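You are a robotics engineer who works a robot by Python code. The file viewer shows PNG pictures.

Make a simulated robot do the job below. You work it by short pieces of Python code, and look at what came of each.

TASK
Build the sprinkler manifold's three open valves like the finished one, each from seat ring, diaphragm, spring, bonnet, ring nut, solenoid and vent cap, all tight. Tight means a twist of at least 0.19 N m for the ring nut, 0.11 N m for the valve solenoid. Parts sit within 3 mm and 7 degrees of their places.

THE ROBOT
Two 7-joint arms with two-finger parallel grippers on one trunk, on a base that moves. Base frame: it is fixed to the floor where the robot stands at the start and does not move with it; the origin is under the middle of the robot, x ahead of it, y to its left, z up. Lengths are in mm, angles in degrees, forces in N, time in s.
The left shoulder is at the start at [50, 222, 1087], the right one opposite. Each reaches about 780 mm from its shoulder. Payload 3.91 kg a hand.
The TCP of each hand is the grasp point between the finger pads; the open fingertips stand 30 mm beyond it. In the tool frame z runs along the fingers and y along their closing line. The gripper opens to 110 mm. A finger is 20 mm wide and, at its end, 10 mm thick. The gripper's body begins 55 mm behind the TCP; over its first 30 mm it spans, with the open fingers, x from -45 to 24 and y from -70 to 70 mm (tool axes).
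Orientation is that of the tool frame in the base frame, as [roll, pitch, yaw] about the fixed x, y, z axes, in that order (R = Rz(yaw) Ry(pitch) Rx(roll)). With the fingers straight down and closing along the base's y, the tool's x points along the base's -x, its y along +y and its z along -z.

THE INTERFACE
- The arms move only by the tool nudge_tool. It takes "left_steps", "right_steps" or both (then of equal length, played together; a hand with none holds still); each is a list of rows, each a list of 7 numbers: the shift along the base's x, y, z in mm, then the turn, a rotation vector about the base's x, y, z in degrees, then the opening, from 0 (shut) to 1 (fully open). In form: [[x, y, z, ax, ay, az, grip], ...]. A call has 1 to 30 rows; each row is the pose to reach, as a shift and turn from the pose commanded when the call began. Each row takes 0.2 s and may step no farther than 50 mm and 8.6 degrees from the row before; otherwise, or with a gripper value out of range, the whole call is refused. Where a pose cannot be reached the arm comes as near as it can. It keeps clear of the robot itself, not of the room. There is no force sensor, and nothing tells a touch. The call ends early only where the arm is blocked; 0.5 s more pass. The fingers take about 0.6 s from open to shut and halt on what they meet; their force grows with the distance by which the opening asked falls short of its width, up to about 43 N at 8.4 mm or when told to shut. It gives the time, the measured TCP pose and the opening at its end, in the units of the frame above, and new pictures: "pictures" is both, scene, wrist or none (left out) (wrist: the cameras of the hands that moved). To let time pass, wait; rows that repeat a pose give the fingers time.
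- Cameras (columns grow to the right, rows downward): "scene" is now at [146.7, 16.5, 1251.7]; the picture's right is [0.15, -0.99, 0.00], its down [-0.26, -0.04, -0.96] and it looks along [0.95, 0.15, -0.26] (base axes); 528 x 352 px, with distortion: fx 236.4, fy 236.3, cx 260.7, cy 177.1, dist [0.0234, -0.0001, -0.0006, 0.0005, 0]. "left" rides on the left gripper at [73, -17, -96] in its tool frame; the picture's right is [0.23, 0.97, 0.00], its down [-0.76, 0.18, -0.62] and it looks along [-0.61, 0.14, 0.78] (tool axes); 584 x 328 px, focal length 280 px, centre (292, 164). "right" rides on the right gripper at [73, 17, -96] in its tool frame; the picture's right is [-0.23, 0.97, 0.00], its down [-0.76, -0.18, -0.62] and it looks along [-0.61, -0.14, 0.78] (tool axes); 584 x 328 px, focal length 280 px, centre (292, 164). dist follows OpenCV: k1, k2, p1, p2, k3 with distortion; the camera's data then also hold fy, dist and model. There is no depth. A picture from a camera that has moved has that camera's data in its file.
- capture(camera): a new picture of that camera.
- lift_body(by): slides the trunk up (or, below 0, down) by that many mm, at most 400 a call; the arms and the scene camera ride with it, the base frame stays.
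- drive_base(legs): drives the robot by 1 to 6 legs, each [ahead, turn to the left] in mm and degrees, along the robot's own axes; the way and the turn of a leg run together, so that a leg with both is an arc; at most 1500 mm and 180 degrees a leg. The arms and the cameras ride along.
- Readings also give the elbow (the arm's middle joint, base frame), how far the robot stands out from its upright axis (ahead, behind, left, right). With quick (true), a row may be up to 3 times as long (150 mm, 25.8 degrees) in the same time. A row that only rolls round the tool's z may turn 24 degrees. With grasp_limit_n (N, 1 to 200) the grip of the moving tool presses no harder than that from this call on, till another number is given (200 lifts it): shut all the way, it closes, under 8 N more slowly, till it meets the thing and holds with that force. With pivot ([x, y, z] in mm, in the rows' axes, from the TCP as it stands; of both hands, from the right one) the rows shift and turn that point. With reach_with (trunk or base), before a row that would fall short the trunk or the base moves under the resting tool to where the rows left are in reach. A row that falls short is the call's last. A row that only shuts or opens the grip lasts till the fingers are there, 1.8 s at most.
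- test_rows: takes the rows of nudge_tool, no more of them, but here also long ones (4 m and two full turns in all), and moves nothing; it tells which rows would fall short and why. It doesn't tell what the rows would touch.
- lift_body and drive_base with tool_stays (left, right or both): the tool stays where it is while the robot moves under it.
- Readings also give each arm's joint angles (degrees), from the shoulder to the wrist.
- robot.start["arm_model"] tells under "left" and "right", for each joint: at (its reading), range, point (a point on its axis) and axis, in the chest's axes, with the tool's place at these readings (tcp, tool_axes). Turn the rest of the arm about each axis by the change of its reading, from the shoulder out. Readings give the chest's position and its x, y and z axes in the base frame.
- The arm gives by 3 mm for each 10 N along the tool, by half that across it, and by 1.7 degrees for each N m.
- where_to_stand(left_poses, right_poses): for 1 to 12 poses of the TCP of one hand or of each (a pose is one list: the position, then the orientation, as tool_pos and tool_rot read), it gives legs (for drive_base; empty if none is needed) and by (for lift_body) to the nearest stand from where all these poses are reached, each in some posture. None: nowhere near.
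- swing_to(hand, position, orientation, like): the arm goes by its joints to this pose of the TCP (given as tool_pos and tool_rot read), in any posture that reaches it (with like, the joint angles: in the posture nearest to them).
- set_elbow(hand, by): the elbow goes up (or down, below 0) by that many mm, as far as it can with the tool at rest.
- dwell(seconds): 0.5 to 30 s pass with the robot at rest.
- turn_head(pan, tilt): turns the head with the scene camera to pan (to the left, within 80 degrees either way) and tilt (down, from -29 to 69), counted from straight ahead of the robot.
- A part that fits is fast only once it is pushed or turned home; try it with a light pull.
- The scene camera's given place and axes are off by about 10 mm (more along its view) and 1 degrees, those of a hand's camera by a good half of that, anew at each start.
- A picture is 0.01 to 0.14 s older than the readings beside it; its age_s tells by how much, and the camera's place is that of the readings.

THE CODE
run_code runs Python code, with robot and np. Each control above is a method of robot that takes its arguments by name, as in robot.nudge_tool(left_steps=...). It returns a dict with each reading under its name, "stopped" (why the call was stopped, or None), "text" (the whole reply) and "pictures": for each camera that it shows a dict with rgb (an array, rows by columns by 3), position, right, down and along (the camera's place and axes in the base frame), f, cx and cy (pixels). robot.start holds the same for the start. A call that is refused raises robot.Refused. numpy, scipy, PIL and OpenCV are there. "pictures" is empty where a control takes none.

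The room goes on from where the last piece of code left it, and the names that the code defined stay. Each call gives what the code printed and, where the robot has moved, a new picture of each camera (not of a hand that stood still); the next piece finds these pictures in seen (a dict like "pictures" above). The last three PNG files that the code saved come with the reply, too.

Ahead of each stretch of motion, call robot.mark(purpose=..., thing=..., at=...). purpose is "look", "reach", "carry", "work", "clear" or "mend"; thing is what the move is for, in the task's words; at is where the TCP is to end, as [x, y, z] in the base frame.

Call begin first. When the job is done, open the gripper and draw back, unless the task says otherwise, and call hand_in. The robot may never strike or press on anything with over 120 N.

Request:
begin()

```text
The code runs in /workdir/runs/start0.
clock: 0.0
left_tool_pos: [336.0, 223.8, 1278.1]
left_tool_rot: [-179.9, -0.1, -179.9]
left_finger_gap: 109.8
left_joint angles: [-15.1, 146.7, 53.9, 79.2, 144.8, -114.8, 38.3]
left_elbow: [129.2, 371.5, 1333.1]
right_tool_pos: [334.6, -69.5, 1221.6]
right_tool_rot: [179.9, 0.0, 179.9]
right_finger_gap: 110.1
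right_joint angles: [131.4, 21.8, -79.4, 85.4, -50.0, 115.2, -103.2]
right_elbow: [262.3, -315.2, 1277.5]
trunk travel left (down, up): [-329.0, 154.0]
robot x, y, heading: [-3.2, 0.2, -0.0]
stands out: [384.0, 293.0, 447.0, 380.0]
chest position: [0.2, 0.3, 1086.8]
chest axes: [[1.0, 0.0, 0.0], [0.0, 1.0, 0.0], [0.0, 0.0, 1.0]]
head pan, tilt: [8.8, 15.3]
at 0 s; pictures: scene, right, left
```

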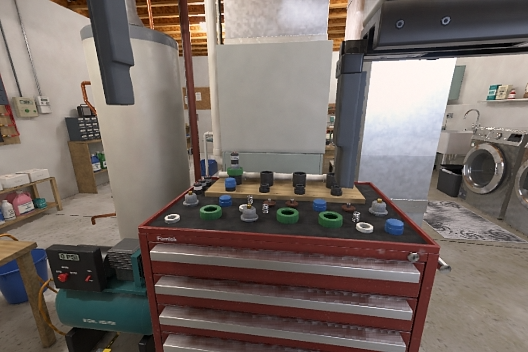

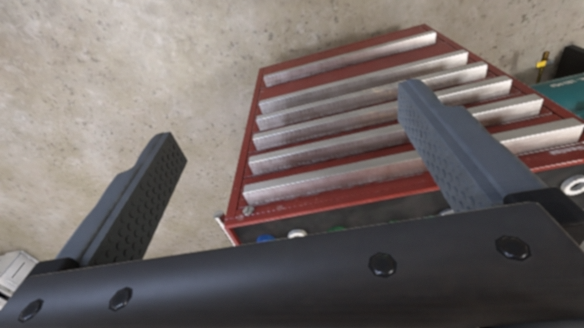

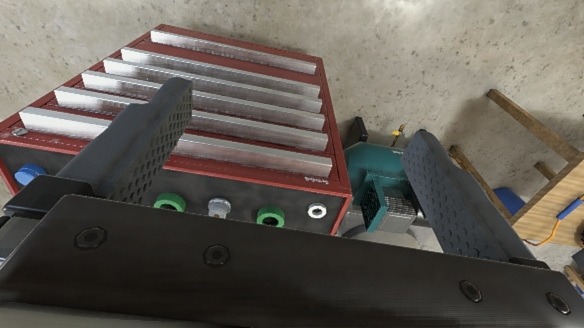

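```python
import numpy as np, cv2
from PIL import Image
s=robot.start
for k,v in s.items():
    if k=='pictures':
        for c,p in v.items():
            print(c,{a:(b if a!='rgb' else b.shape) for a,b in p.items()})
    else: print(k,v)
p=s['pictures']['scene']['rgb']
Image.fromarray(p[140:260,130:450]).resize((1600,600),Image.LANCZOS).save('a.png')
```

```text
stopped None
text clock: 0.0
left_tool_pos: [336.0, 223.8, 1278.1]
left_tool_rot: [-179.9, -0.1, -179.9]
left_finger_gap: 109.8
left_joint angles: [-15.1, 146.7, 53.9, 79.2, 144.8, -114.8, 38.3]
left_elbow: [129.2, 371.5, 1333.1]
right_tool_pos: [334.6, -69.5, 1221.6]
right_tool_rot: [179.9, 0.0, 179.9]
right_finger_gap: 110.1
right_joint angles: [131.4, 21.8, -79.4, 85.4, -50.0, 115.2, -103.2]
right_elbow: [262.3, -315.2, 1277.5]
trunk travel left (down, up): [-329.0, 154.0]
robot x, y, heading: [-3.2, 0.2, -0.0]
stands out: [384.0, 293.0, 447.0, 380.0]
chest position: [0.2, 0.3, 1086.8]
chest axes: [[1.0, 0.0, 0.0], [0.0, 1.0, 0.0], [0.0, 0.0, 1.0]]
head pan, tilt: [8.8, 15.3]
clock 0.0
left_tool_pos [336.0, 223.8, 1278.1]
left_tool_rot [-179.9, -0.1, -179.9]
left_finger_gap 109.8
left_joint angles [-15.1, 146.7, 53.9, 79.2, 144.8, -114.8, 38.3]
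left_elbow [129.2, 371.5, 1333.1]
right_tool_pos [334.6, -69.5, 1221.6]
right_tool_rot [179.9, 0.0, 179.9]
right_finger_gap 110.1
right_joint angles [131.4, 21.8, -79.4, 85.4, -50.0, 115.2, -103.2]
right_elbow [262.3, -315.2, 1277.5]
trunk travel left (down, up) [-329.0, 154.0]
robot x, y, heading [-3.2, 0.2, -0.0]
stands out [384.0, 293.0, 447.0, 380.0]
chest position [0.2, 0.3, 1086.8]
chest axes [[1.0, 0.0, 0.0], [0.0, 1.0, 0.0], [0.0, 0.0, 1.0]]
head pan, tilt [8.8, 15.3]
scene {'position': array([ 146.7,   16.5, 1251.7]), 'right': array([ 0.1528, -0.9883,  0.    ]), 'down': array([-0.26  , -0.0402, -0.9648]), 'along': array([ 0.9534,  0.1475, -0.2631]), 'f': 236.4, 'cx': 260.7, 'cy': 177.1, 'fy': 236.3, 'dist': array([ 0.0234, -0.0001, -0.0006,  0.0005,  0.    ]), 'model': 'radial', 'age_s': 0.053, 'rgb': (352, 528, 3)}
right {'position': array([ 262.4,  -52.3, 1316.3]), 'right': array([0.2294, 0.9734, 0.0017]), 'down': array([ 0.7609, -0.1804,  0.6233]), 'along': array([ 0.6069, -0.1417, -0.782 ]), 'f': 280.0, 'cx': 292.0, 'cy': 164.0, 'age_s': 0.025, 'rgb': (328, 584, 3)}
left {'position': array([ 263.3,  205.7, 1373.7]), 'right': array([-2.289e-01,  9.735e-01, -7.000e-04]), 'down': array([0.7603, 0.1792, 0.6243]), 'along': array([ 0.6079,  0.1424, -0.7812]), 'f': 280.0, 'cx': 292.0, 'cy': 164.0, 'age_s': 0.053, 'rgb': (328, 584, 3)}
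arm_model {'left': {'at': [-15.15, 146.67, 53.91, 79.24, 144.77, -114.8, 38.27], 'range': [[-66.0, 170.0], [-23.0, 147.0], [-147.0, 147.0], [2.0, 144.0], [-164.0, 164.0], [-115.0, 115.0], [-172.0, 172.0]], 'point': [[50.0, 157.8, 0.0], [50.0, 222.2, 0.0], [69.5, 271.3, 72.0], [128.7, 372.3, 245.5], [196.1, 333.9, 299.1], [335.8, 224.1, 381.4], [335.9, 224.0, 326.4]], 'axis': [[0.0, -1.0, 0.0], [0.9653, 0.0, -0.2613], [-0.2183, -0.5495, -0.8065], [0.6954, 0.4922, -0.5236], [-0.7134, 0.5607, -0.4204], [-0.618, -0.7862, 0.0002], [-0.0007, 0.0007, 1.0]], 'slides': [False, False, False, False, False, False, False], 'tcp': [336.0, 223.9, 191.4], 'tool_axes': [[-1.0, -0.0016, -0.0007], [-0.0016, 1.0, -0.0007], [0.0007, -0.0007, -1.0]]}, 'right': {'at': [131.36, 21.81, -79.41, 85.4, -49.99, 115.16, -103.23], 'range': [[-66.0, 170.0], [-23.0, 147.0], [-147.0, 147.0], [2.0, 144.0], [-164.0, 164.0], [-115.0, 115.0], [-172.0, 172.0]], 'point': [[50.0, -157.8, 0.0], [50.0, -222.2, 0.0], [112.2, -255.4, 54.8], [260.4, -314.6, 190.2], [293.2, -242.4, 241.2], [334.0, -70.1, 324.9], [334.0, -69.9, 269.9]], 'axis': [[0.0, -1.0, 0.0], [0.6608, 0.0, -0.7505], [0.6968, -0.3716, 0.6135], [-0.7008, -0.1706, 0.6926], [0.2081, 0.8798, 0.4273], [-0.9732, 0.2301, 0.0003], [0.0003, 0.0023, -1.0]], 'slides': [False, False, False, False, False, False, False], 'tcp': [334.0, -69.6, 134.9], 'tool_axes': [[-1.0, 0.0012, -0.0003], [0.0012, 1.0, 0.0023], [0.0003, 0.0023, -1.0]]}}
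at 0 s; pictures: a.png
```

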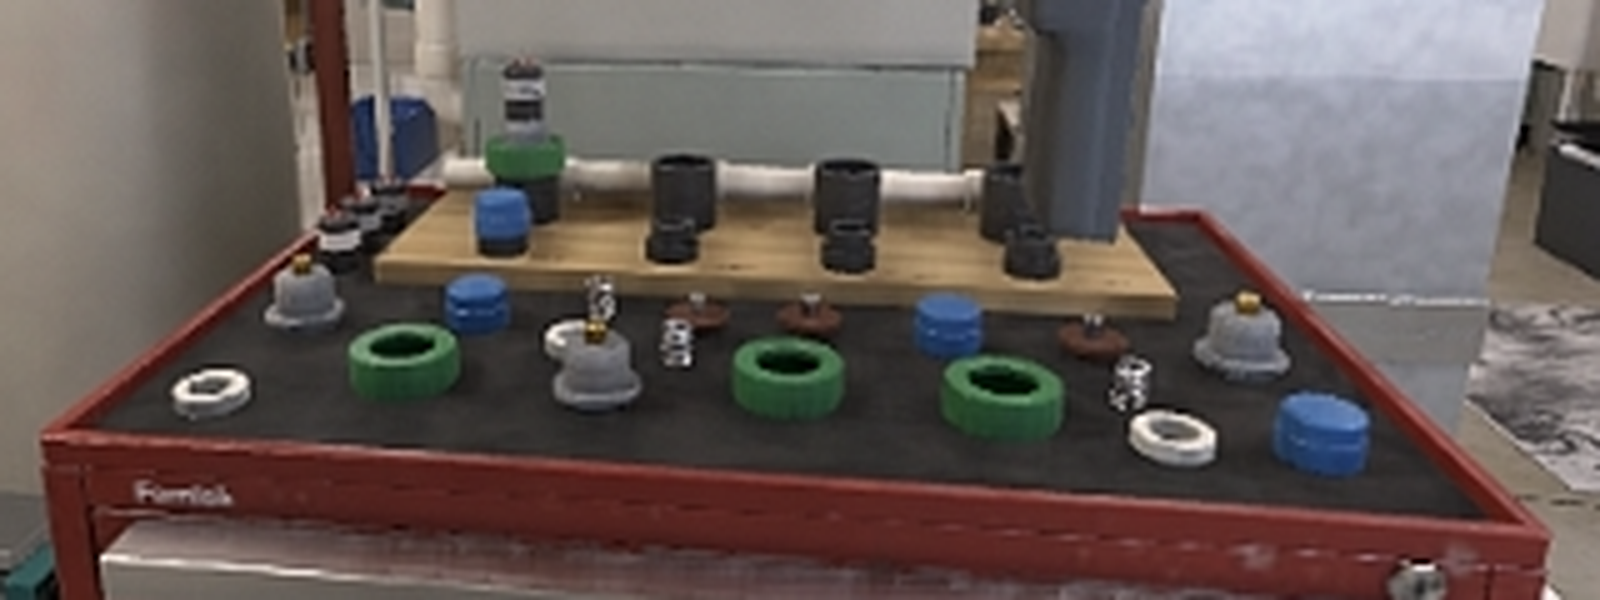

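```python
from scipy.spatial.transform import Rotation as Rot
def ray(p,u,v):
    f=p['f'];fy=p.get('fy',f)
    if 'dist' in p and p['dist'] is not None:
        K=np.array([[f,0,p['cx']],[0,fy,p['cy']],[0,0,1.]])
        x,y=cv2.undistortPoints(np.array([[[u,v]]],float),K,np.array(p['dist'],float))[0,0]
    else: x,y=(u-p['cx'])/f,(v-p['cy'])/fy
    d=np.array(p['along'])+x*np.array(p['right'])+y*np.array(p['down'])
    return np.array(p['position'],float),d/np.linalg.norm(d)
def onz(p,u,v,z):
    o,d=ray(p,u,v); return o+d*(z-o[2])/d[2]
def proj(p,X):
    X=np.atleast_2d(np.array(X,float))-np.array(p['position'])
    x=X@np.array(p['right']);y=X@np.array(p['down']);z=X@np.array(p['along'])
    x=x/z;y=y/z
    if 'dist' in p and p['dist'] is not None:
        k1,k2,p1,p2,k3=p['dist'];r2=x*x+y*y;c=1+k1*r2+k2*r2**2+k3*r2**3
        x,y=x*c+2*p1*x*y+p2*(r2+2*x*x),y*c+p1*(r2+2*y*y)+2*p2*x*y
    return np.c_[x*p['f']+p['cx'],y*p.get('fy',p['f'])+p['cy']]
def tri(obs):
    A=np.zeros((3,3));b=np.zeros(3);rs=[ray(*o) for o in obs]
    for o,d in rs:
        M=np.eye(3)-np.outer(d,d);A+=M;b+=M@o
    X=np.linalg.solve(A,b)
    return X,[round(float(np.linalg.norm(np.cross(X-o,d))),1) for o,d in rs]
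def crop(p,u0,v0,u1,v1,k,name):
    im=Image.fromarray(p['rgb'][v0:v1,u0:u1]).resize(((u1-u0)*k,(v1-v0)*k),Image.BICUBIC);im.save(name)
np.set_printoptions(precision=1,suppress=True)
P=s['pictures']
print('ring',tri([(P['scene'],172,218),(P['left'],317,211)]))
print('nut',tri([(P['scene'],210.5,209.5),(P['left'],270,217)]))
print('corner L',tri([(P['scene'],139,226.5),(P['left'],353,197)]))
print('corner R',tri([(P['scene'],439,247),(P['right'],224,223)]))
print('cap',tri([(P['scene'],394,222),(P['left'],29,176)]))
crop(P['left'],0,100,400,260,4,'a.png')
```

```text
ring (array([702. , 357.6, 966.1]), [7.8, 7.8])
nut (array([725.8, 256.8, 985.5]), [11.2, 11.2])
corner L (array([645.3, 418.2, 964.7]), [8.4, 8.4])
corner R (array([ 605.4, -256.6, 1000.7]), [3.2, 3.2])
cap (array([ 721.9, -213.5,  981.5]), [15.1, 15.1])
at 0 s; pictures: a.png
```

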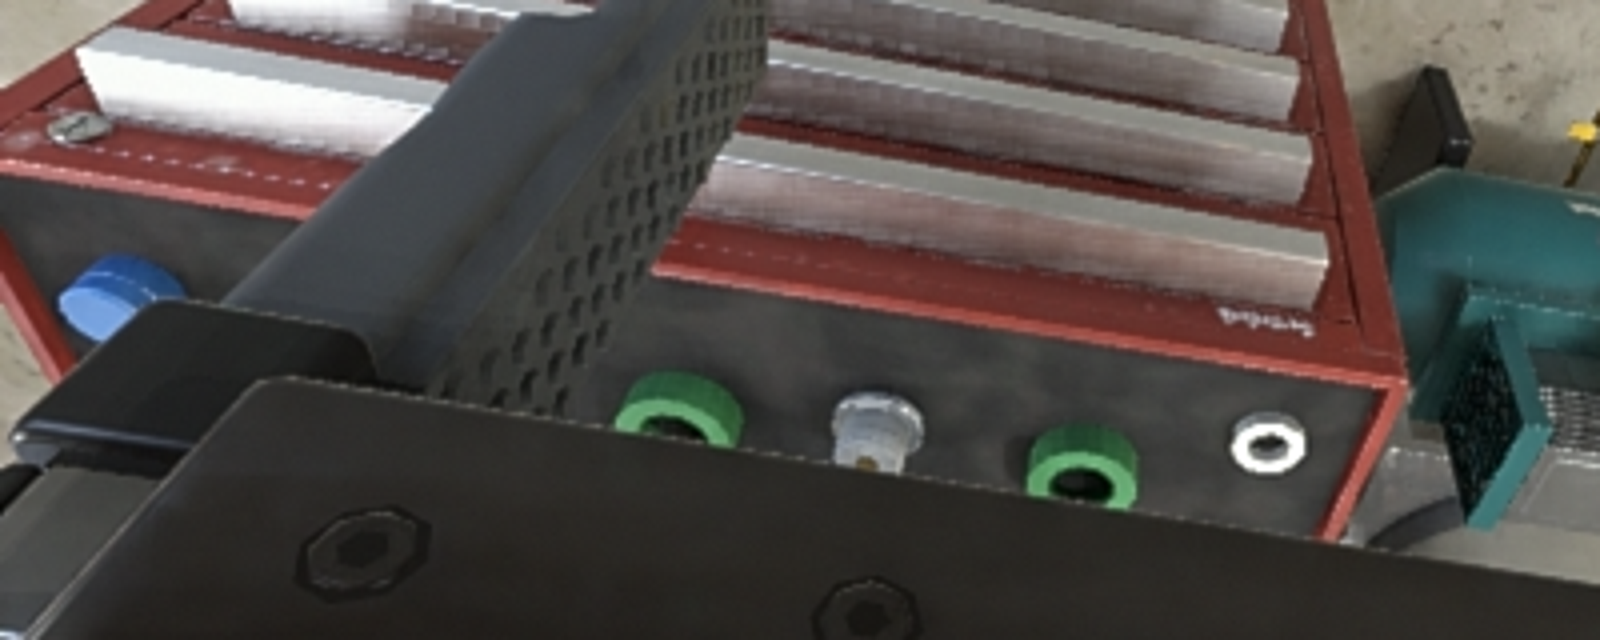

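```python
S=P['scene']
def c2(u,v): return (130+(u+.5)/5-.5,140+(v+.5)/5-.5)
Z=965
pts={'ringL':(212,395,5),'ringM':(580,340,5),'ringR':(1172,440,5),'nutL':(404,345,25),'nutM':(789,358,25),'nutR':(1002,377,25),
'capL':(477,288,28),'capM':(950,308,28),'capR':(1322,410,28),'bonL':(304,315,4),'bonM':(597,392,4),'bonR':(1242,360,4),
'sol1':(340,262,0),'boardFL':(377,283,0),'boardFR':(1177,320,0),'cFL':(45,432,8),'cFR':(1547,530,8),'cBR':(1205,212,8),
'v0':(528,215,18),'v1':(685,225,18),'v2':(847,232,18),'v3':(1015,238,18),'n0':(502,250,18),'n1':(672,258,18),'n2':(848,265,18),'n3':(1032,273,18)}
for k,(u,v,h) in pts.items(): print(k,onz(S,*c2(u,v),Z+h))
r=robot.where_to_stand(left_poses=[[960,200,1060,180,0,180],[700,350,990,180,0,180]],right_poses=[[960,-100,1060,180,0,180],[700,-200,990,180,0,180]])
print(r['text'])
```

```text
ringL [701.4 349.1 970. ]
ringM [808.1 165.8 970. ]
ringR [ 726.9 -158.2  970. ]
nutL [739.  251.9 990. ]
nutM [753.8  36.1 990. ]
nutR [746.2 -76.2 990. ]
capL [827.4 236.3 993. ]
capM [837.5 -56.8 993. ]
capR [ 724.3 -224.1  993. ]
bonL [824.4 352.7 969. ]
bonM [738.9 141.  969. ]
bonR [ 841.5 -225.7  969. ]
sol1 [940.1 378.  965. ]
boardFL [900.3 333.3 965. ]
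boardFR [ 913.1 -208.2  965. ]
cFL [642.6 406.8 973. ]
cFR [ 659.9 -292.7  973. ]
cBR [1149.4 -288.8  973. ]
v0 [1022.6  254.7  983. ]
v1 [1014.8  127.7  983. ]
v2 [1015.7    3.9  983. ]
v3 [1019.7 -119.5  983. ]
n0 [933.5 250.6 983. ]
n1 [934.4 126.5 983. ]
n2 [938.1   3.4 983. ]
n3 [ 940.5 -120.2  983. ]
legs: None
by: None
at 0 s; pictures: scene
```

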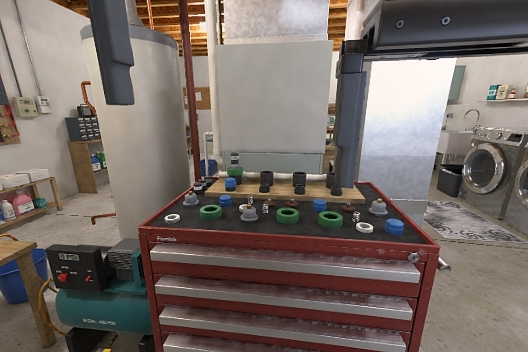

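```python
crop(P['right'],200,130,584,260,4,'a.png')
crop(P['left'],0,10,380,240,4,'b.png')
crop(P['scene'],120,200,460,352,4,'c.png')
for x in (800,850,900,940,980,1020):
    r=robot.where_to_stand(left_poses=[[x,130,1060,180,0,180]])
    print(x,r['text'].replace('\n',' '))
```

```text
800 legs: [[0.0, -18.4], [237.2, 0.0], [0.0, 3.4]] by: 100.0
850 legs: [[225.0, 0.0], [0.0, -30.0]] by: 100.0
900 legs: [[225.0, 0.0], [0.0, -60.0]] by: 100.0
940 legs: [[0.0, 18.4], [237.2, 0.0], [0.0, -78.4]] by: 100.0
980 legs: [[0.0, 18.4], [237.2, 0.0], [0.0, -78.4]] by: 100.0
1020 legs: [[0.0, -33.7], [1081.7, 0.0], [0.0, 33.7]] by: 100.0
at 0 s; pictures: scene, a.png, b.png, c.png
```

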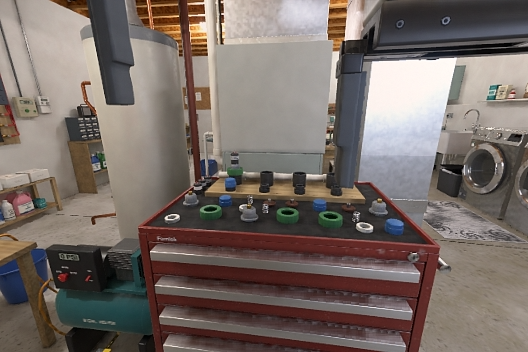

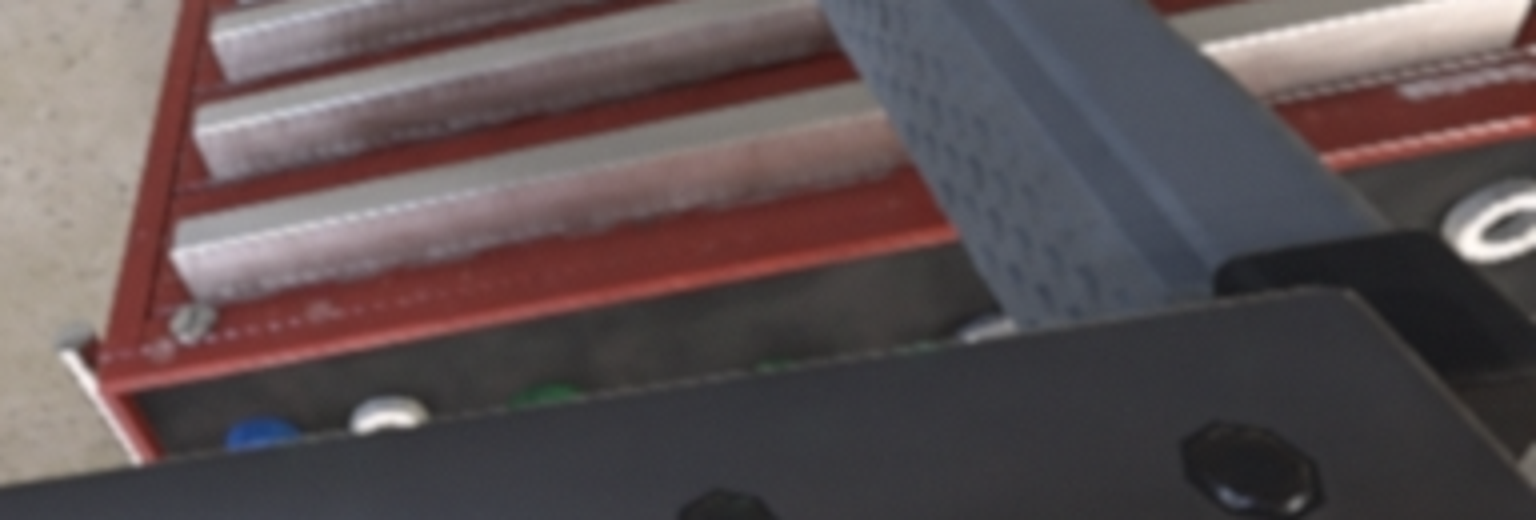

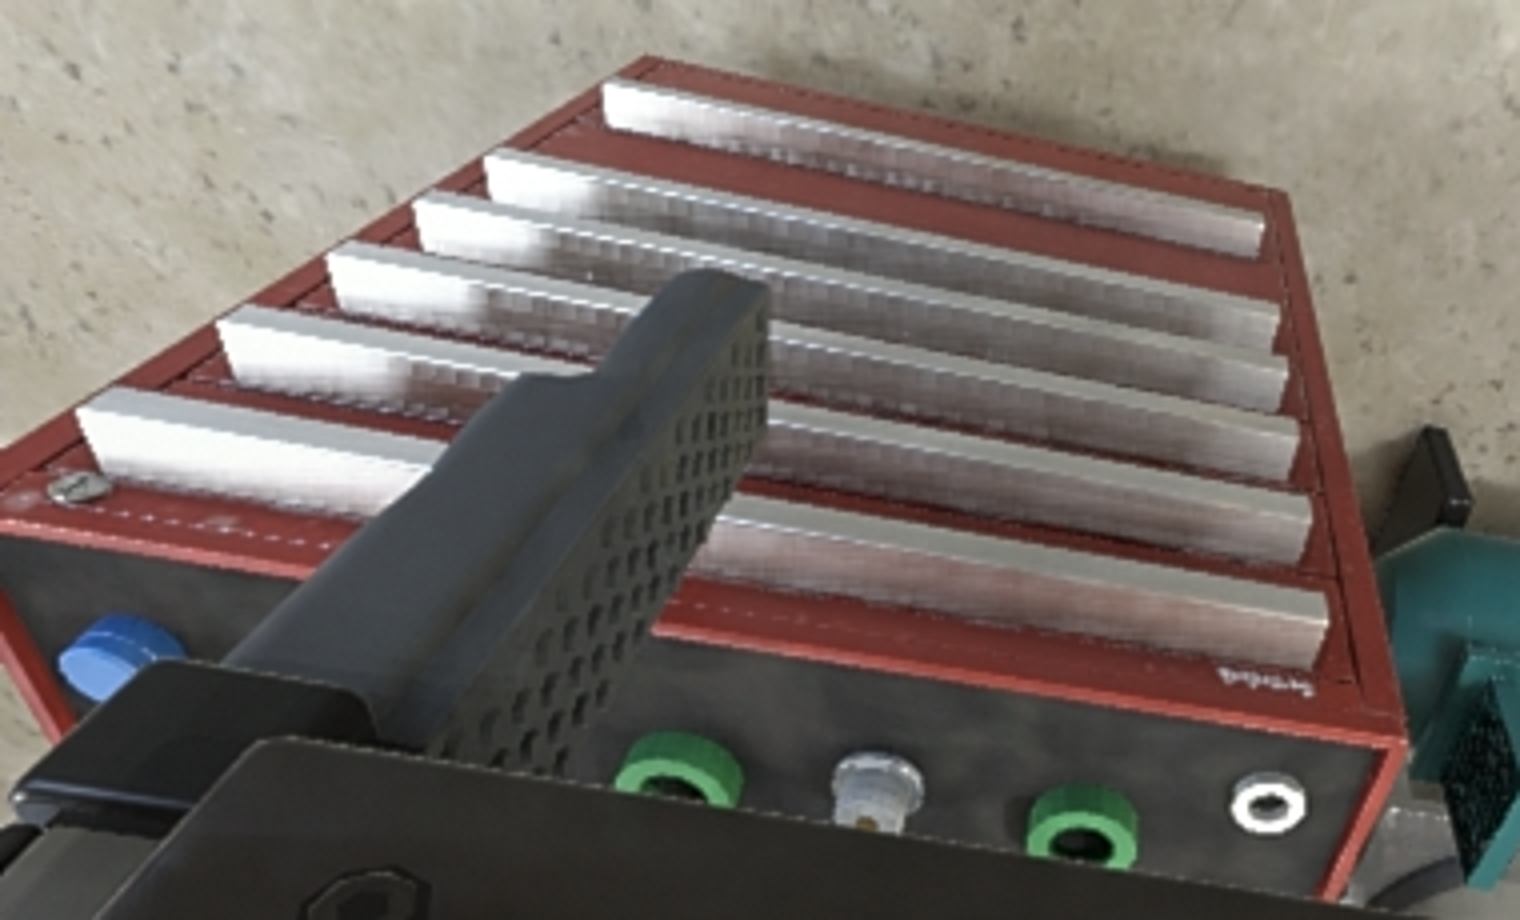

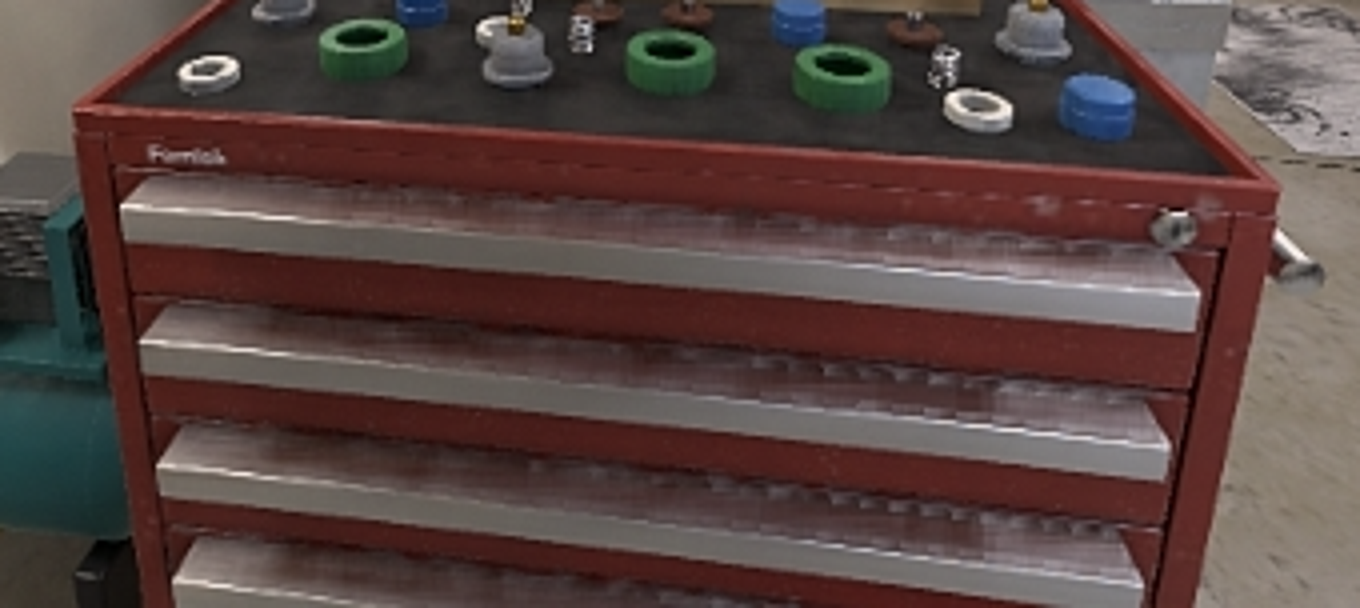

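```python
def cc(u0,v0,k): return lambda u,v:(u0+(u+.5)/k-.5,v0+(v+.5)/k-.5)
R_=cc(200,130,4);L_=cc(0,10,4);S_=cc(120,200,4)
F={'lock':(R_(192,322),L_(77,488),S_(1174,229)),
'h1R':(R_(170,252),L_(77,411),S_(1199,293)),
'h2R':(R_(193,132),L_(216,322),S_(1171,446)),
'h3R':(R_(211,40),L_(326,255),S_(1143,584)),
'ringL':(R_(1508,228),L_(1268,806),S_(208,68))}
for k,(a,b,c) in F.items():
    print(k,'LR',tri([(P['right'],*a),(P['left'],*b)]),'SL',tri([(S,*c),(P['left'],*b)]),'all',tri([(P['right'],*a),(P['left'],*b),(S,*c)]))
```

```text
lock LR (array([ 666.9, -242. ,  916.1]), [3.7, 3.7]) SL (array([ 656. , -238. ,  933.2]), [11.6, 11.6]) all (array([ 653.9, -236.1,  934.6]), [0.9, 11.2, 12.0])
h1R LR (array([ 637.1, -246.9,  893.8]), [2.9, 2.9]) SL (array([ 624.2, -239. ,  916.3]), [11.5, 11.5]) all (array([ 622.4, -238.1,  916.8]), [1.6, 11.1, 11.9])
h2R LR (array([ 637.1, -247.4,  792.3]), [3.0, 3.0]) SL (array([ 625.5, -240.5,  817.1]), [11.7, 11.7]) all (array([ 623.4, -239.2,  818.5]), [1.3, 11.3, 12.1])
h3R LR (array([ 640.7, -249.6,  686.8]), [3.6, 3.6]) SL (array([ 627.4, -240.7,  717.7]), [11.8, 11.8]) all (array([ 627.1, -240.9,  717.5]), [0.8, 11.7, 11.9])
ringL LR (array([717. , 368.9, 946.7]), [1.2, 1.2]) SL (array([694.5, 353.9, 973.9]), [8.0, 8.0]) all (array([701.7, 356.1, 966. ]), [5.7, 8.0, 9.3])
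at 0 s; pictures: none, as the robot has not moved
```

```python
import time
robot.mark(purpose='look',thing='sprinkler manifold and parts',at=[336,224,1428])
r=robot.lift_body(by=150)
r=robot.turn_head(pan=4,tilt=30)
print(r['text'])
S1=r['pictures']['scene']
print({a:b for a,b in S1.items() if a!='rgb'})
crop(S1,110,110,430,250,5,'a.png')
```

```text
clock: 3.5
left_tool_pos: [336.2, 223.3, 1427.0]
left_tool_rot: [-179.9, -0.1, -179.9]
left_finger_gap: 109.8
left_joint angles: [-15.2, 146.7, 54.0, 79.1, 144.7, -114.9, 38.3]
left_elbow: [128.6, 371.8, 1477.8]
right_tool_pos: [333.6, -69.0, 1371.2]
right_tool_rot: [179.9, 0.0, 179.9]
right_finger_gap: 110.1
right_joint angles: [131.4, 21.8, -79.4, 85.4, -49.9, 115.2, -103.2]
right_elbow: [259.3, -315.3, 1427.5]
trunk travel left (down, up): [-479.0, 4.0]
robot x, y, heading: [-3.2, 0.2, -0.0]
stands out: [384.0, 293.0, 447.0, 380.0]
chest position: [-0.9, -0.2, 1236.0]
chest axes: [[1.0, 0.0, 0.0], [0.0, 1.0, 0.0], [0.0, 0.0, 1.0]]
head pan, tilt: [4.0, 30.1]
{'position': array([ 143.2,    7.2, 1373.6]), 'right': array([ 0.1, -1. ,  0. ]), 'down': array([-0.5, -0. , -0.9]), 'along': array([ 0.9,  0.1, -0.5]), 'f': 236.4, 'cx': 260.7, 'cy': 177.1, 'fy': 236.3, 'dist': array([ 0., -0., -0.,  0.,  0.]), 'model': 'radial', 'age_s': 0.053}
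at 4 s; pictures: scene, right, left, a.png
```

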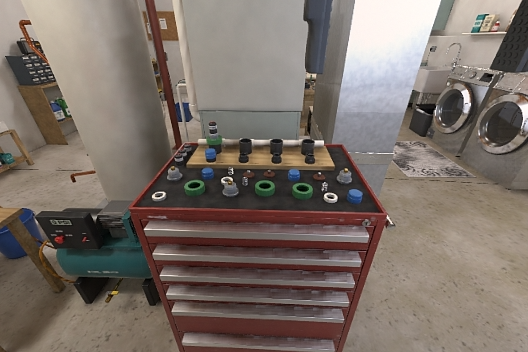

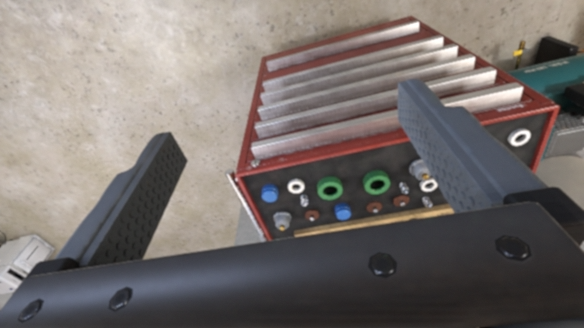

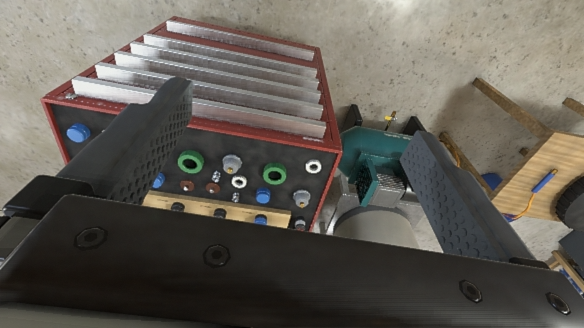

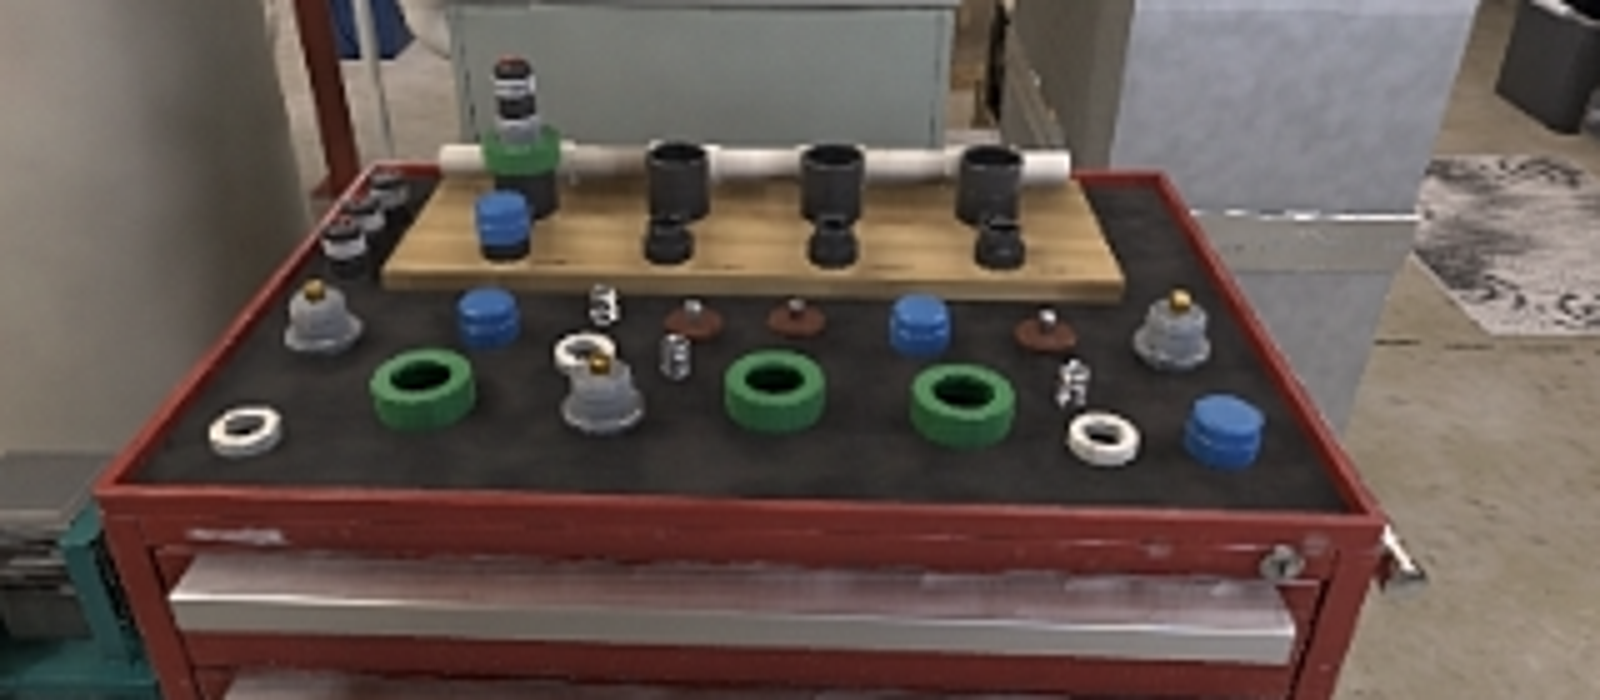

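```python
P1=dict(seen)
crop(P1['right'],220,80,570,250,4,'a.png')
crop(P1['left'],30,70,350,240,5,'b.png')
```

```text
at 4 s; pictures: a.png, b.png
```

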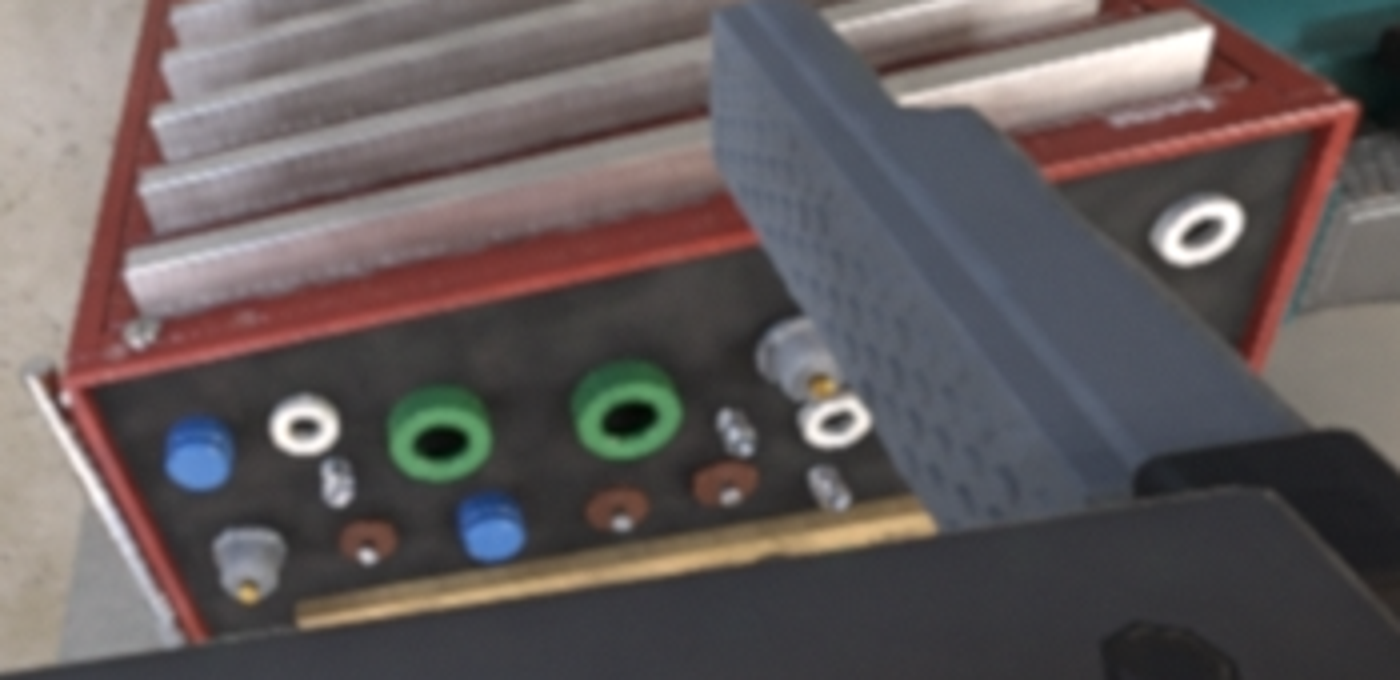

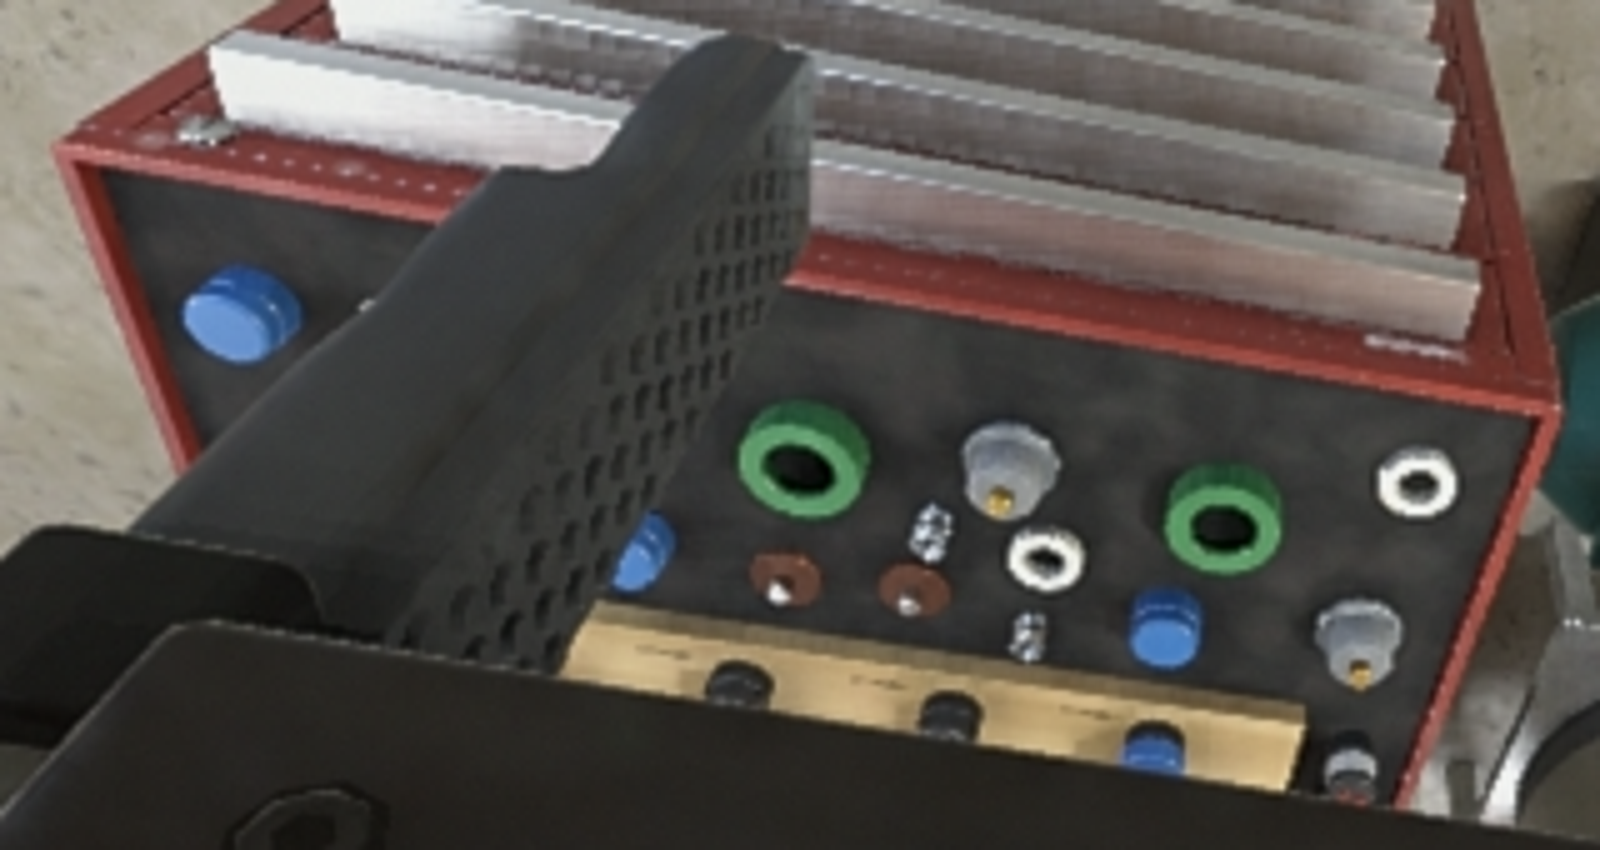

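```python
from scipy.optimize import least_squares
R1_=cc(220,80,4);L1_=cc(30,70,5);S1_=cc(110,110,5)
pics={'S0':('scene',P['scene']),'L0':('left',P['left']),'R0':('right',P['right']),'S1':('scene',S1),'L1':('left',P1['left']),'R1':('right',P1['right'])}
O={
'lock':{'R0':R_(192,322),'L0':L_(77,488),'S0':S_(1174,229),'R1':R1_(142,334),'L1':L1_(206,132),'S1':S1_(1281,563)},
'h1R':{'R0':R_(170,252),'L0':L_(77,411),'S0':S_(1199,293),'R1':R1_(124,270),'L1':L1_(209,47),'S1':S1_(1294,627)},
'h1L':{'L0':L_(1328,618),'S0':S_(122,206),'R1':R1_(1215,27),'L1':L1_(1480,284),'S1':S1_(170,595)},
'h2R':{'R0':R_(193,132),'L0':L_(216,322),'S0':S_(1171,446),'R1':R1_(137,186)},
'h3R':{'R0':R_(211,40),'L0':L_(326,255),'S0':S_(1143,584),'R1':R1_(150,121)},
'cFR':{'R0':R_(100,385),'S0':S_(1279,188),'R1':R1_(66,381),'L1':L1_(54,148),'S1':S1_(1386,521)},
'cFL':{'L0':L_(1409,744),'S0':S_(74,107),'R1':R1_(1359,104),'L1':L1_(1562,408),'S1':S1_(94,490)},
'ringL':{'R0':R_(1508,228),'L0':L_(1268,806),'S0':S_(208,68),'R1':R1_(1202,232),'L1':L1_(1417,486),'S1':S1_(245,426)},
'ringM':{'R1':R1_(838,422),'L1':L1_(1046,561),'S1':S1_(585,349)},
'ringR':{'S0':S_(978,104),'R1':R1_(304,428),'S1':S1_(1104,434)},
'nutL':{'S0':S_(362,36),'L1':L1_(1223,529),'S1':S1_(422,376)},
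'nutM':{'S0':S_(670,48),'R1':R1_(630,419),'L1':L1_(798,468),'S1':S1_(775,377)},
'nutR':{'S0':S_(842,63),'R1':R1_(440,442),'S1':S1_(963,391)},
'capL':{'S0':c2(477,288),'L1':L1_(1165,641),'S1':S1_(488,303)},
'capM':{'S0':c2(950,308),'R1':R1_(494,538),'S1':S1_(921,310)},
'capR':{'S0':S_(1098,90),'R1':R1_(199,465),'L1':L1_(227,326),'S1':S1_(1227,414)},
'bonL':{'S0':c2(302,258),'L1':L1_(1360,680),'S1':S1_(314,286)},
'bonM':{'S0':c2(595,326),'R1':R1_(824,388),'L1':L1_(998,506),'S1':S1_(600,358)},
'bonR':{'S0':c2(1249,297),'R1':R1_(248,597),'S1':S1_(1181,295)},
'diaL':{'S0':c2(698,297),'R1':R1_(732,496),'L1':L1_(908,606),'S1':S1_(694,305)},
'diaM':{'S0':c2(812,298),'R1':R1_(622,522),'L1':L1_(777,595),'S1':S1_(796,304)},
'diaR':{'S0':c2(1094,319),'R1':R1_(367,556),'S1':S1_(1048,316)},
'bFL':{'S0':c2(375,260),'L1':L1_(1305,722),'S1':S1_(383,270)},
'bFR':{'S0':c2(1178,295),'R1':R1_(297,615),'S1':S1_(1125,281)},
'v1':{'S0':c2(684,161),'S1':S1_(678,153)},'v2':{'S0':c2(847,165),'S1':S1_(833,154)},
}
def corr(p,d):
    Rm=np.c_[p['right'],p['down'],p['along']]
    q=dict(p);q['position']=np.array(p['position'])+Rm@d[:3]
    Rn=Rm@Rot.from_rotvec(np.radians(d[3:6])).as_matrix()
    q['right'],q['down'],q['along']=Rn.T
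    return q
names=list(O);cams=['scene','left','right']
X0=np.array([tri([(pics[i][1],*uv) for i,uv in O[n].items()])[0] for n in names])
def res(x):
    D=x[:18].reshape(3,6);X=x[18:].reshape(-1,3);out=[]
    cp={i:corr(p,D[cams.index(c)]) for i,(c,p) in pics.items()}
    for n,Xn in zip(names,X):
        for i,uv in O[n].items(): out+=list((proj(cp[i],Xn)[0]-uv)/0.5)
    out+=list(D[0]/[7,7,10,.8,.8,.8])+list(D[1]/[3,3,4,.5,.5,.5])+list(D[2]/[3,3,4,.5,.5,.5])
    for g in ('ring','nut','cap','bon','dia','cF','bF','h1','v'):
        z=np.array([Xn[2] for n,Xn in zip(names,X) if n.startswith(g)]);out+=list((z-z.mean())/0.5)
    return np.array(out)
sol=least_squares(res,np.r_[np.zeros(18),X0.ravel()],loss='soft_l1')
print(np.round(sol.x[:18].reshape(3,6),2).tolist(),np.sqrt(np.mean(sol.fun**2)))
W=dict(zip(names,sol.x[18:].reshape(-1,3)))
for n in names: print(n,W[n])
DC=dict(zip(cams,sol.x[:18].reshape(3,6)))
```

```text
[[-0.26, 2.41, 16.53, -0.35, -0.77, 0.09], [-3.52, 0.14, 3.61, -0.71, -0.57, -0.42], [1.76, -0.06, 4.67, -0.65, 0.65, 0.21]] 0.5235891829073029
lock [ 652.8 -224.7  944.1]
h1R [ 619.3 -224.5  928.8]
h1L [602.6 358.5 928.9]
h2R [ 621.7 -226.6  833.2]
h3R [ 624.7 -227.3  737.6]
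cFR [ 657.  -270.6  970.8]
cFL [637.1 407.9 970.9]
ringL [700.2 352.8 971.8]
ringM [798.3 173.4 971.8]
ringR [ 726.5 -142.4  971.7]
nutL [740.8 259.9 984.4]
nutM [752.4  47.4 984.5]
nutR [745.6 -63.4 984.4]
capL [826.5 243.9 987.5]
capM [836.1 -42.4 987.5]
capR [ 725.7 -207.6  987.5]
bonL [ 811.5  350.9 1005.6]
bonM [ 733.5  148.5 1005.5]
bonR [ 833.7 -204.  1005.5]
diaL [832.8 106.4 987.3]
diaM [840.7  38.3 987.3]
diaR [ 834.1 -123.9  987.2]
bFL [878.5 333.8 983. ]
bFR [ 890.8 -183.3  983.1]
v1 [ 989.5  137.2 1031.6]
v2 [ 994.5   20.2 1031.6]
at 4 s; pictures: none, as the robot has not moved
```

```python
S1c=corr(S1,DC['scene']);S0c=corr(S,DC['scene'])
for n,uv in {'sol1':(346,262),'sol2':(368,232),'sol3':(389,206)}.items(): print(n,onz(S1c,*S1_(*uv),962))
for n,uv in {'sol1':(343,224),'sol2':(366,199),'sol3':(387,177)}.items(): print(n,'top',onz(S1c,*S1_(*uv),1003))
print('v3',onz(S1c,*S1_(991,156),1031.6),'v0 top',tri([(S1c,*S1_(512,65)),(S0c,*c2(523,66))]))
for n,uv in {'n1':(668,221),'n2':(833,222),'n3':(1000,224)}.items(): print(n,onz(S1c,*S1_(*uv),1008))
print('back corners',onz(S1c,*S1_(372,162),971),onz(S1c,*S1_(1165,172),971))
crop(S1,165,110,245,185,14,'a.png')
AM=s['arm_model']['left']
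def fk(q,M=AM):
    T=np.eye(4);pts=[];axs=[]
    for qi,q0,p,a in zip(q,M['at'],M['point'],M['axis']):
        a=np.array(a)/np.linalg.norm(a);p=np.array(p)
        pts.append(T[:3,:3]@p+T[:3,3]);axs.append(T[:3,:3]@a)
        Rm=Rot.from_rotvec(a*np.radians(qi-q0)).as_matrix()
        A=np.eye(4);A[:3,:3]=Rm;A[:3,3]=p-Rm@p;T=T@A
    return T[:3,:3]@np.array(M['tcp'])+T[:3,3],T[:3,:3]@np.array(M['tool_axes']).T,np.array(pts),np.array(axs)
for q in ([0]*7,[0,0,0,2,0,0,0]):
    a,b,c,d=fk(q);print(a,np.round(b,2),c,np.round(d,2))
```

```text
sol1 [928.8 383.7 962. ]
sol2 [981.5 386.2 962. ]
sol3 [1031.8  387.   962. ]
sol1 top [ 909.1  370.5 1003. ]
sol2 top [ 953.8  370.1 1003. ]
sol3 top [ 996.6  369.1 1003. ]
v3 [ 997.   -97.6 1031.6] v0 top (array([ 978.3,  253.3, 1100.7]), [0.1, 0.1])
n1 [ 918.7  135.1 1008. ]
n2 [ 924.4   17.6 1008. ]
n3 [ 928.1  -99.9 1008. ]
back corners [1103.5  426.1  971. ] [1121.8 -260.2  971. ]
[  50.1  222.2 -775.6] [[-1.  0.  0.]
 [ 0.  1.  0.]
 [-0.  0. -1.]] [[  50.   157.8    0. ]
 [  50.   222.2    0. ]
 [  50.   222.2  -89.3]
 [  70.   222.1 -297.6]
 [  50.   222.2 -389.8]
 [  50.   222.2 -585.6]
 [  50.1  222.2 -640.6]] [[ 0. -1.  0.]
 [ 1.  0.  0.]
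 [-0.  0.  1.]
 [-0. -1.  0.]
 [-0.  0.  1.]
 [-0. -1.  0.]
 [-0. -0.  1.]]
[  66.8  222.2 -776. ] [[-1.  0.  0.]
 [ 0.  1.  0.]
 [-0.  0. -1.]] [[  50.   157.8    0. ]
 [  50.   222.2    0. ]
 [  50.   222.2  -89.3]
 [  70.   222.1 -297.6]
 [  53.3  222.2 -390.4]
 [  60.1  222.2 -586.1]
 [  62.1  222.2 -641.1]] [[ 0. -1.  0.]
 [ 1.  0.  0.]
 [-0.  0.  1.]
 [-0. -1.  0.]
 [-0.  0.  1.]
 [-0. -1.  0.]
 [-0. -0.  1.]]
at 4 s; pictures: a.png
```

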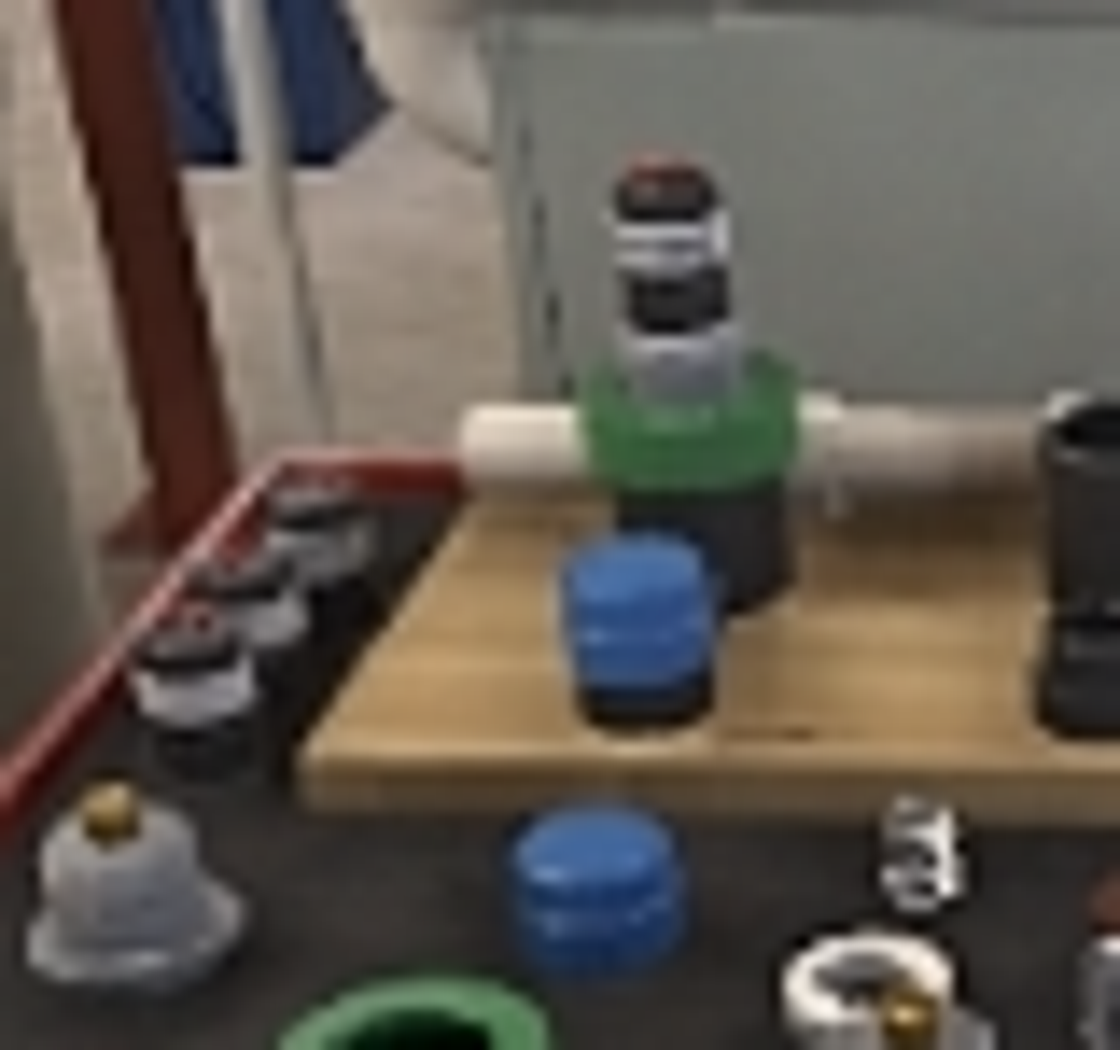

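```python
def ws(l=None,r_=None):
    kw={}
    if l: kw['left_poses']=[list(p)+[180,0,120] for p in l]
    if r_: kw['right_poses']=[list(p)+[180,0,240] for p in r_]
    return robot.where_to_stand(**kw)['text'].replace('\n',' ')
V=[[990,137,1080],[994,20,1080],[997,-98,1080]]
print(ws(V))
print(ws(V+[[1025,380,1000]]))
print(ws(V+[[925,380,1000]]))
print(ws(V[:1]+[[1025,380,1000]]))
print(ws(V[:2]))
print(ws(V[2:]))
print(ws(None,V))
print(ws(V[:1],V[2:]))
for x in range(820,1020,20): print(x,ws([[x,250,1050]],),'|',ws([[x-60,222,1050]],[[x-60,-222,1050]]))
```

```text
legs: [[0.0, -33.7], [1081.7, 0.0], [0.0, 33.7]] by: 0.0
legs: None by: None
legs: None by: None
legs: None by: None
legs: [[0.0, -33.7], [1081.7, 0.0], [0.0, 33.7]] by: 0.0
legs: [[0.0, -45.0], [848.5, 0.0], [0.0, 45.0]] by: 0.0
legs: None by: None
legs: None by: None
820 legs: [[225.0, 0.0], [0.0, -30.0]] by: 0.0 | legs: [[0.0, -36.9], [375.0, 0.0], [0.0, 36.9]] by: 0.0
840 legs: [[225.0, 0.0], [0.0, -30.0]] by: 0.0 | legs: [[0.0, -36.9], [375.0, 0.0], [0.0, 36.9]] by: 0.0
860 legs: [[0.0, 18.4], [237.2, 0.0], [0.0, -48.4]] by: 0.0 | legs: [[0.0, -36.9], [375.0, 0.0], [0.0, 36.9]] by: 0.0
880 legs: [[0.0, 18.4], [237.2, 0.0], [0.0, -78.4]] by: 0.0 | legs: [[0.0, -36.9], [375.0, 0.0], [0.0, 36.9]] by: 0.0
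900 legs: [[0.0, 18.4], [237.2, 0.0], [0.0, -78.4]] by: 0.0 | legs: [[0.0, -36.9], [375.0, 0.0], [0.0, 36.9]] by: 0.0
920 legs: [[0.0, 33.7], [270.4, 0.0], [0.0, -93.7]] by: 0.0 | legs: [[0.0, -36.9], [375.0, 0.0], [0.0, 36.9]] by: 0.0
940 legs: [[0.0, 33.7], [270.4, 0.0], [0.0, -93.7]] by: 0.0 | legs: None by: None
960 legs: [[0.0, 33.7], [270.4, 0.0], [0.0, -93.7]] by: 0.0 | legs: None by: None
980 legs: [[0.0, 33.7], [270.4, 0.0], [0.0, -93.7]] by: 0.0 | legs: None by: None
1000 legs: [[0.0, 58.0], [707.5, 0.0], [0.0, -148.0]] by: 0.0 | legs: None by: None
at 4 s; pictures: scene
```

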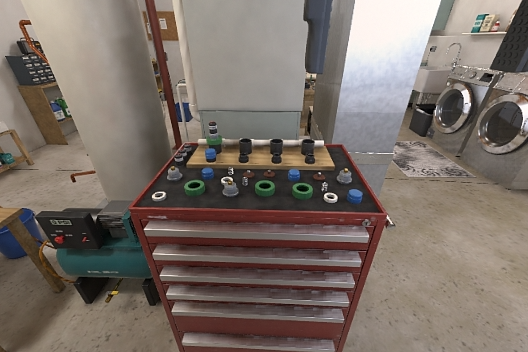

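```python
robot.mark(purpose='look',thing='room between the base and the tool chest',at=[336,224,1428])
r=robot.turn_head(pan=4,tilt=66)
S2=r['pictures']['scene']
print(r['text']);print(S2['position'])
crop(S2,0,0,528,352,3,'a.png')
```

```text
clock: 4.8
left_tool_pos: [336.2, 223.3, 1427.2]
left_tool_rot: [-179.9, -0.1, -179.9]
left_finger_gap: 109.8
left_joint angles: [-15.2, 146.7, 54.0, 79.1, 144.7, -114.9, 38.3]
left_elbow: [128.6, 371.8, 1477.8]
right_tool_pos: [334.0, -70.0, 1370.7]
right_tool_rot: [179.9, 0.0, 179.9]
right_finger_gap: 110.1
right_joint angles: [131.4, 21.8, -79.4, 85.4, -49.9, 115.2, -103.2]
right_elbow: [259.3, -315.3, 1427.5]
trunk travel left (down, up): [-479.0, 4.0]
robot x, y, heading: [-3.2, 0.2, -0.0]
stands out: [384.0, 293.0, 447.0, 380.0]
chest position: [-0.9, -0.2, 1236.0]
chest axes: [[1.0, 0.0, 0.0], [0.0, 1.0, 0.0], [0.0, 0.0, 1.0]]
head pan, tilt: [4.0, 47.1]
cut short: leg 1
[ 129.6    6.2 1344.6]
at 5 s; pictures: scene, a.png
```

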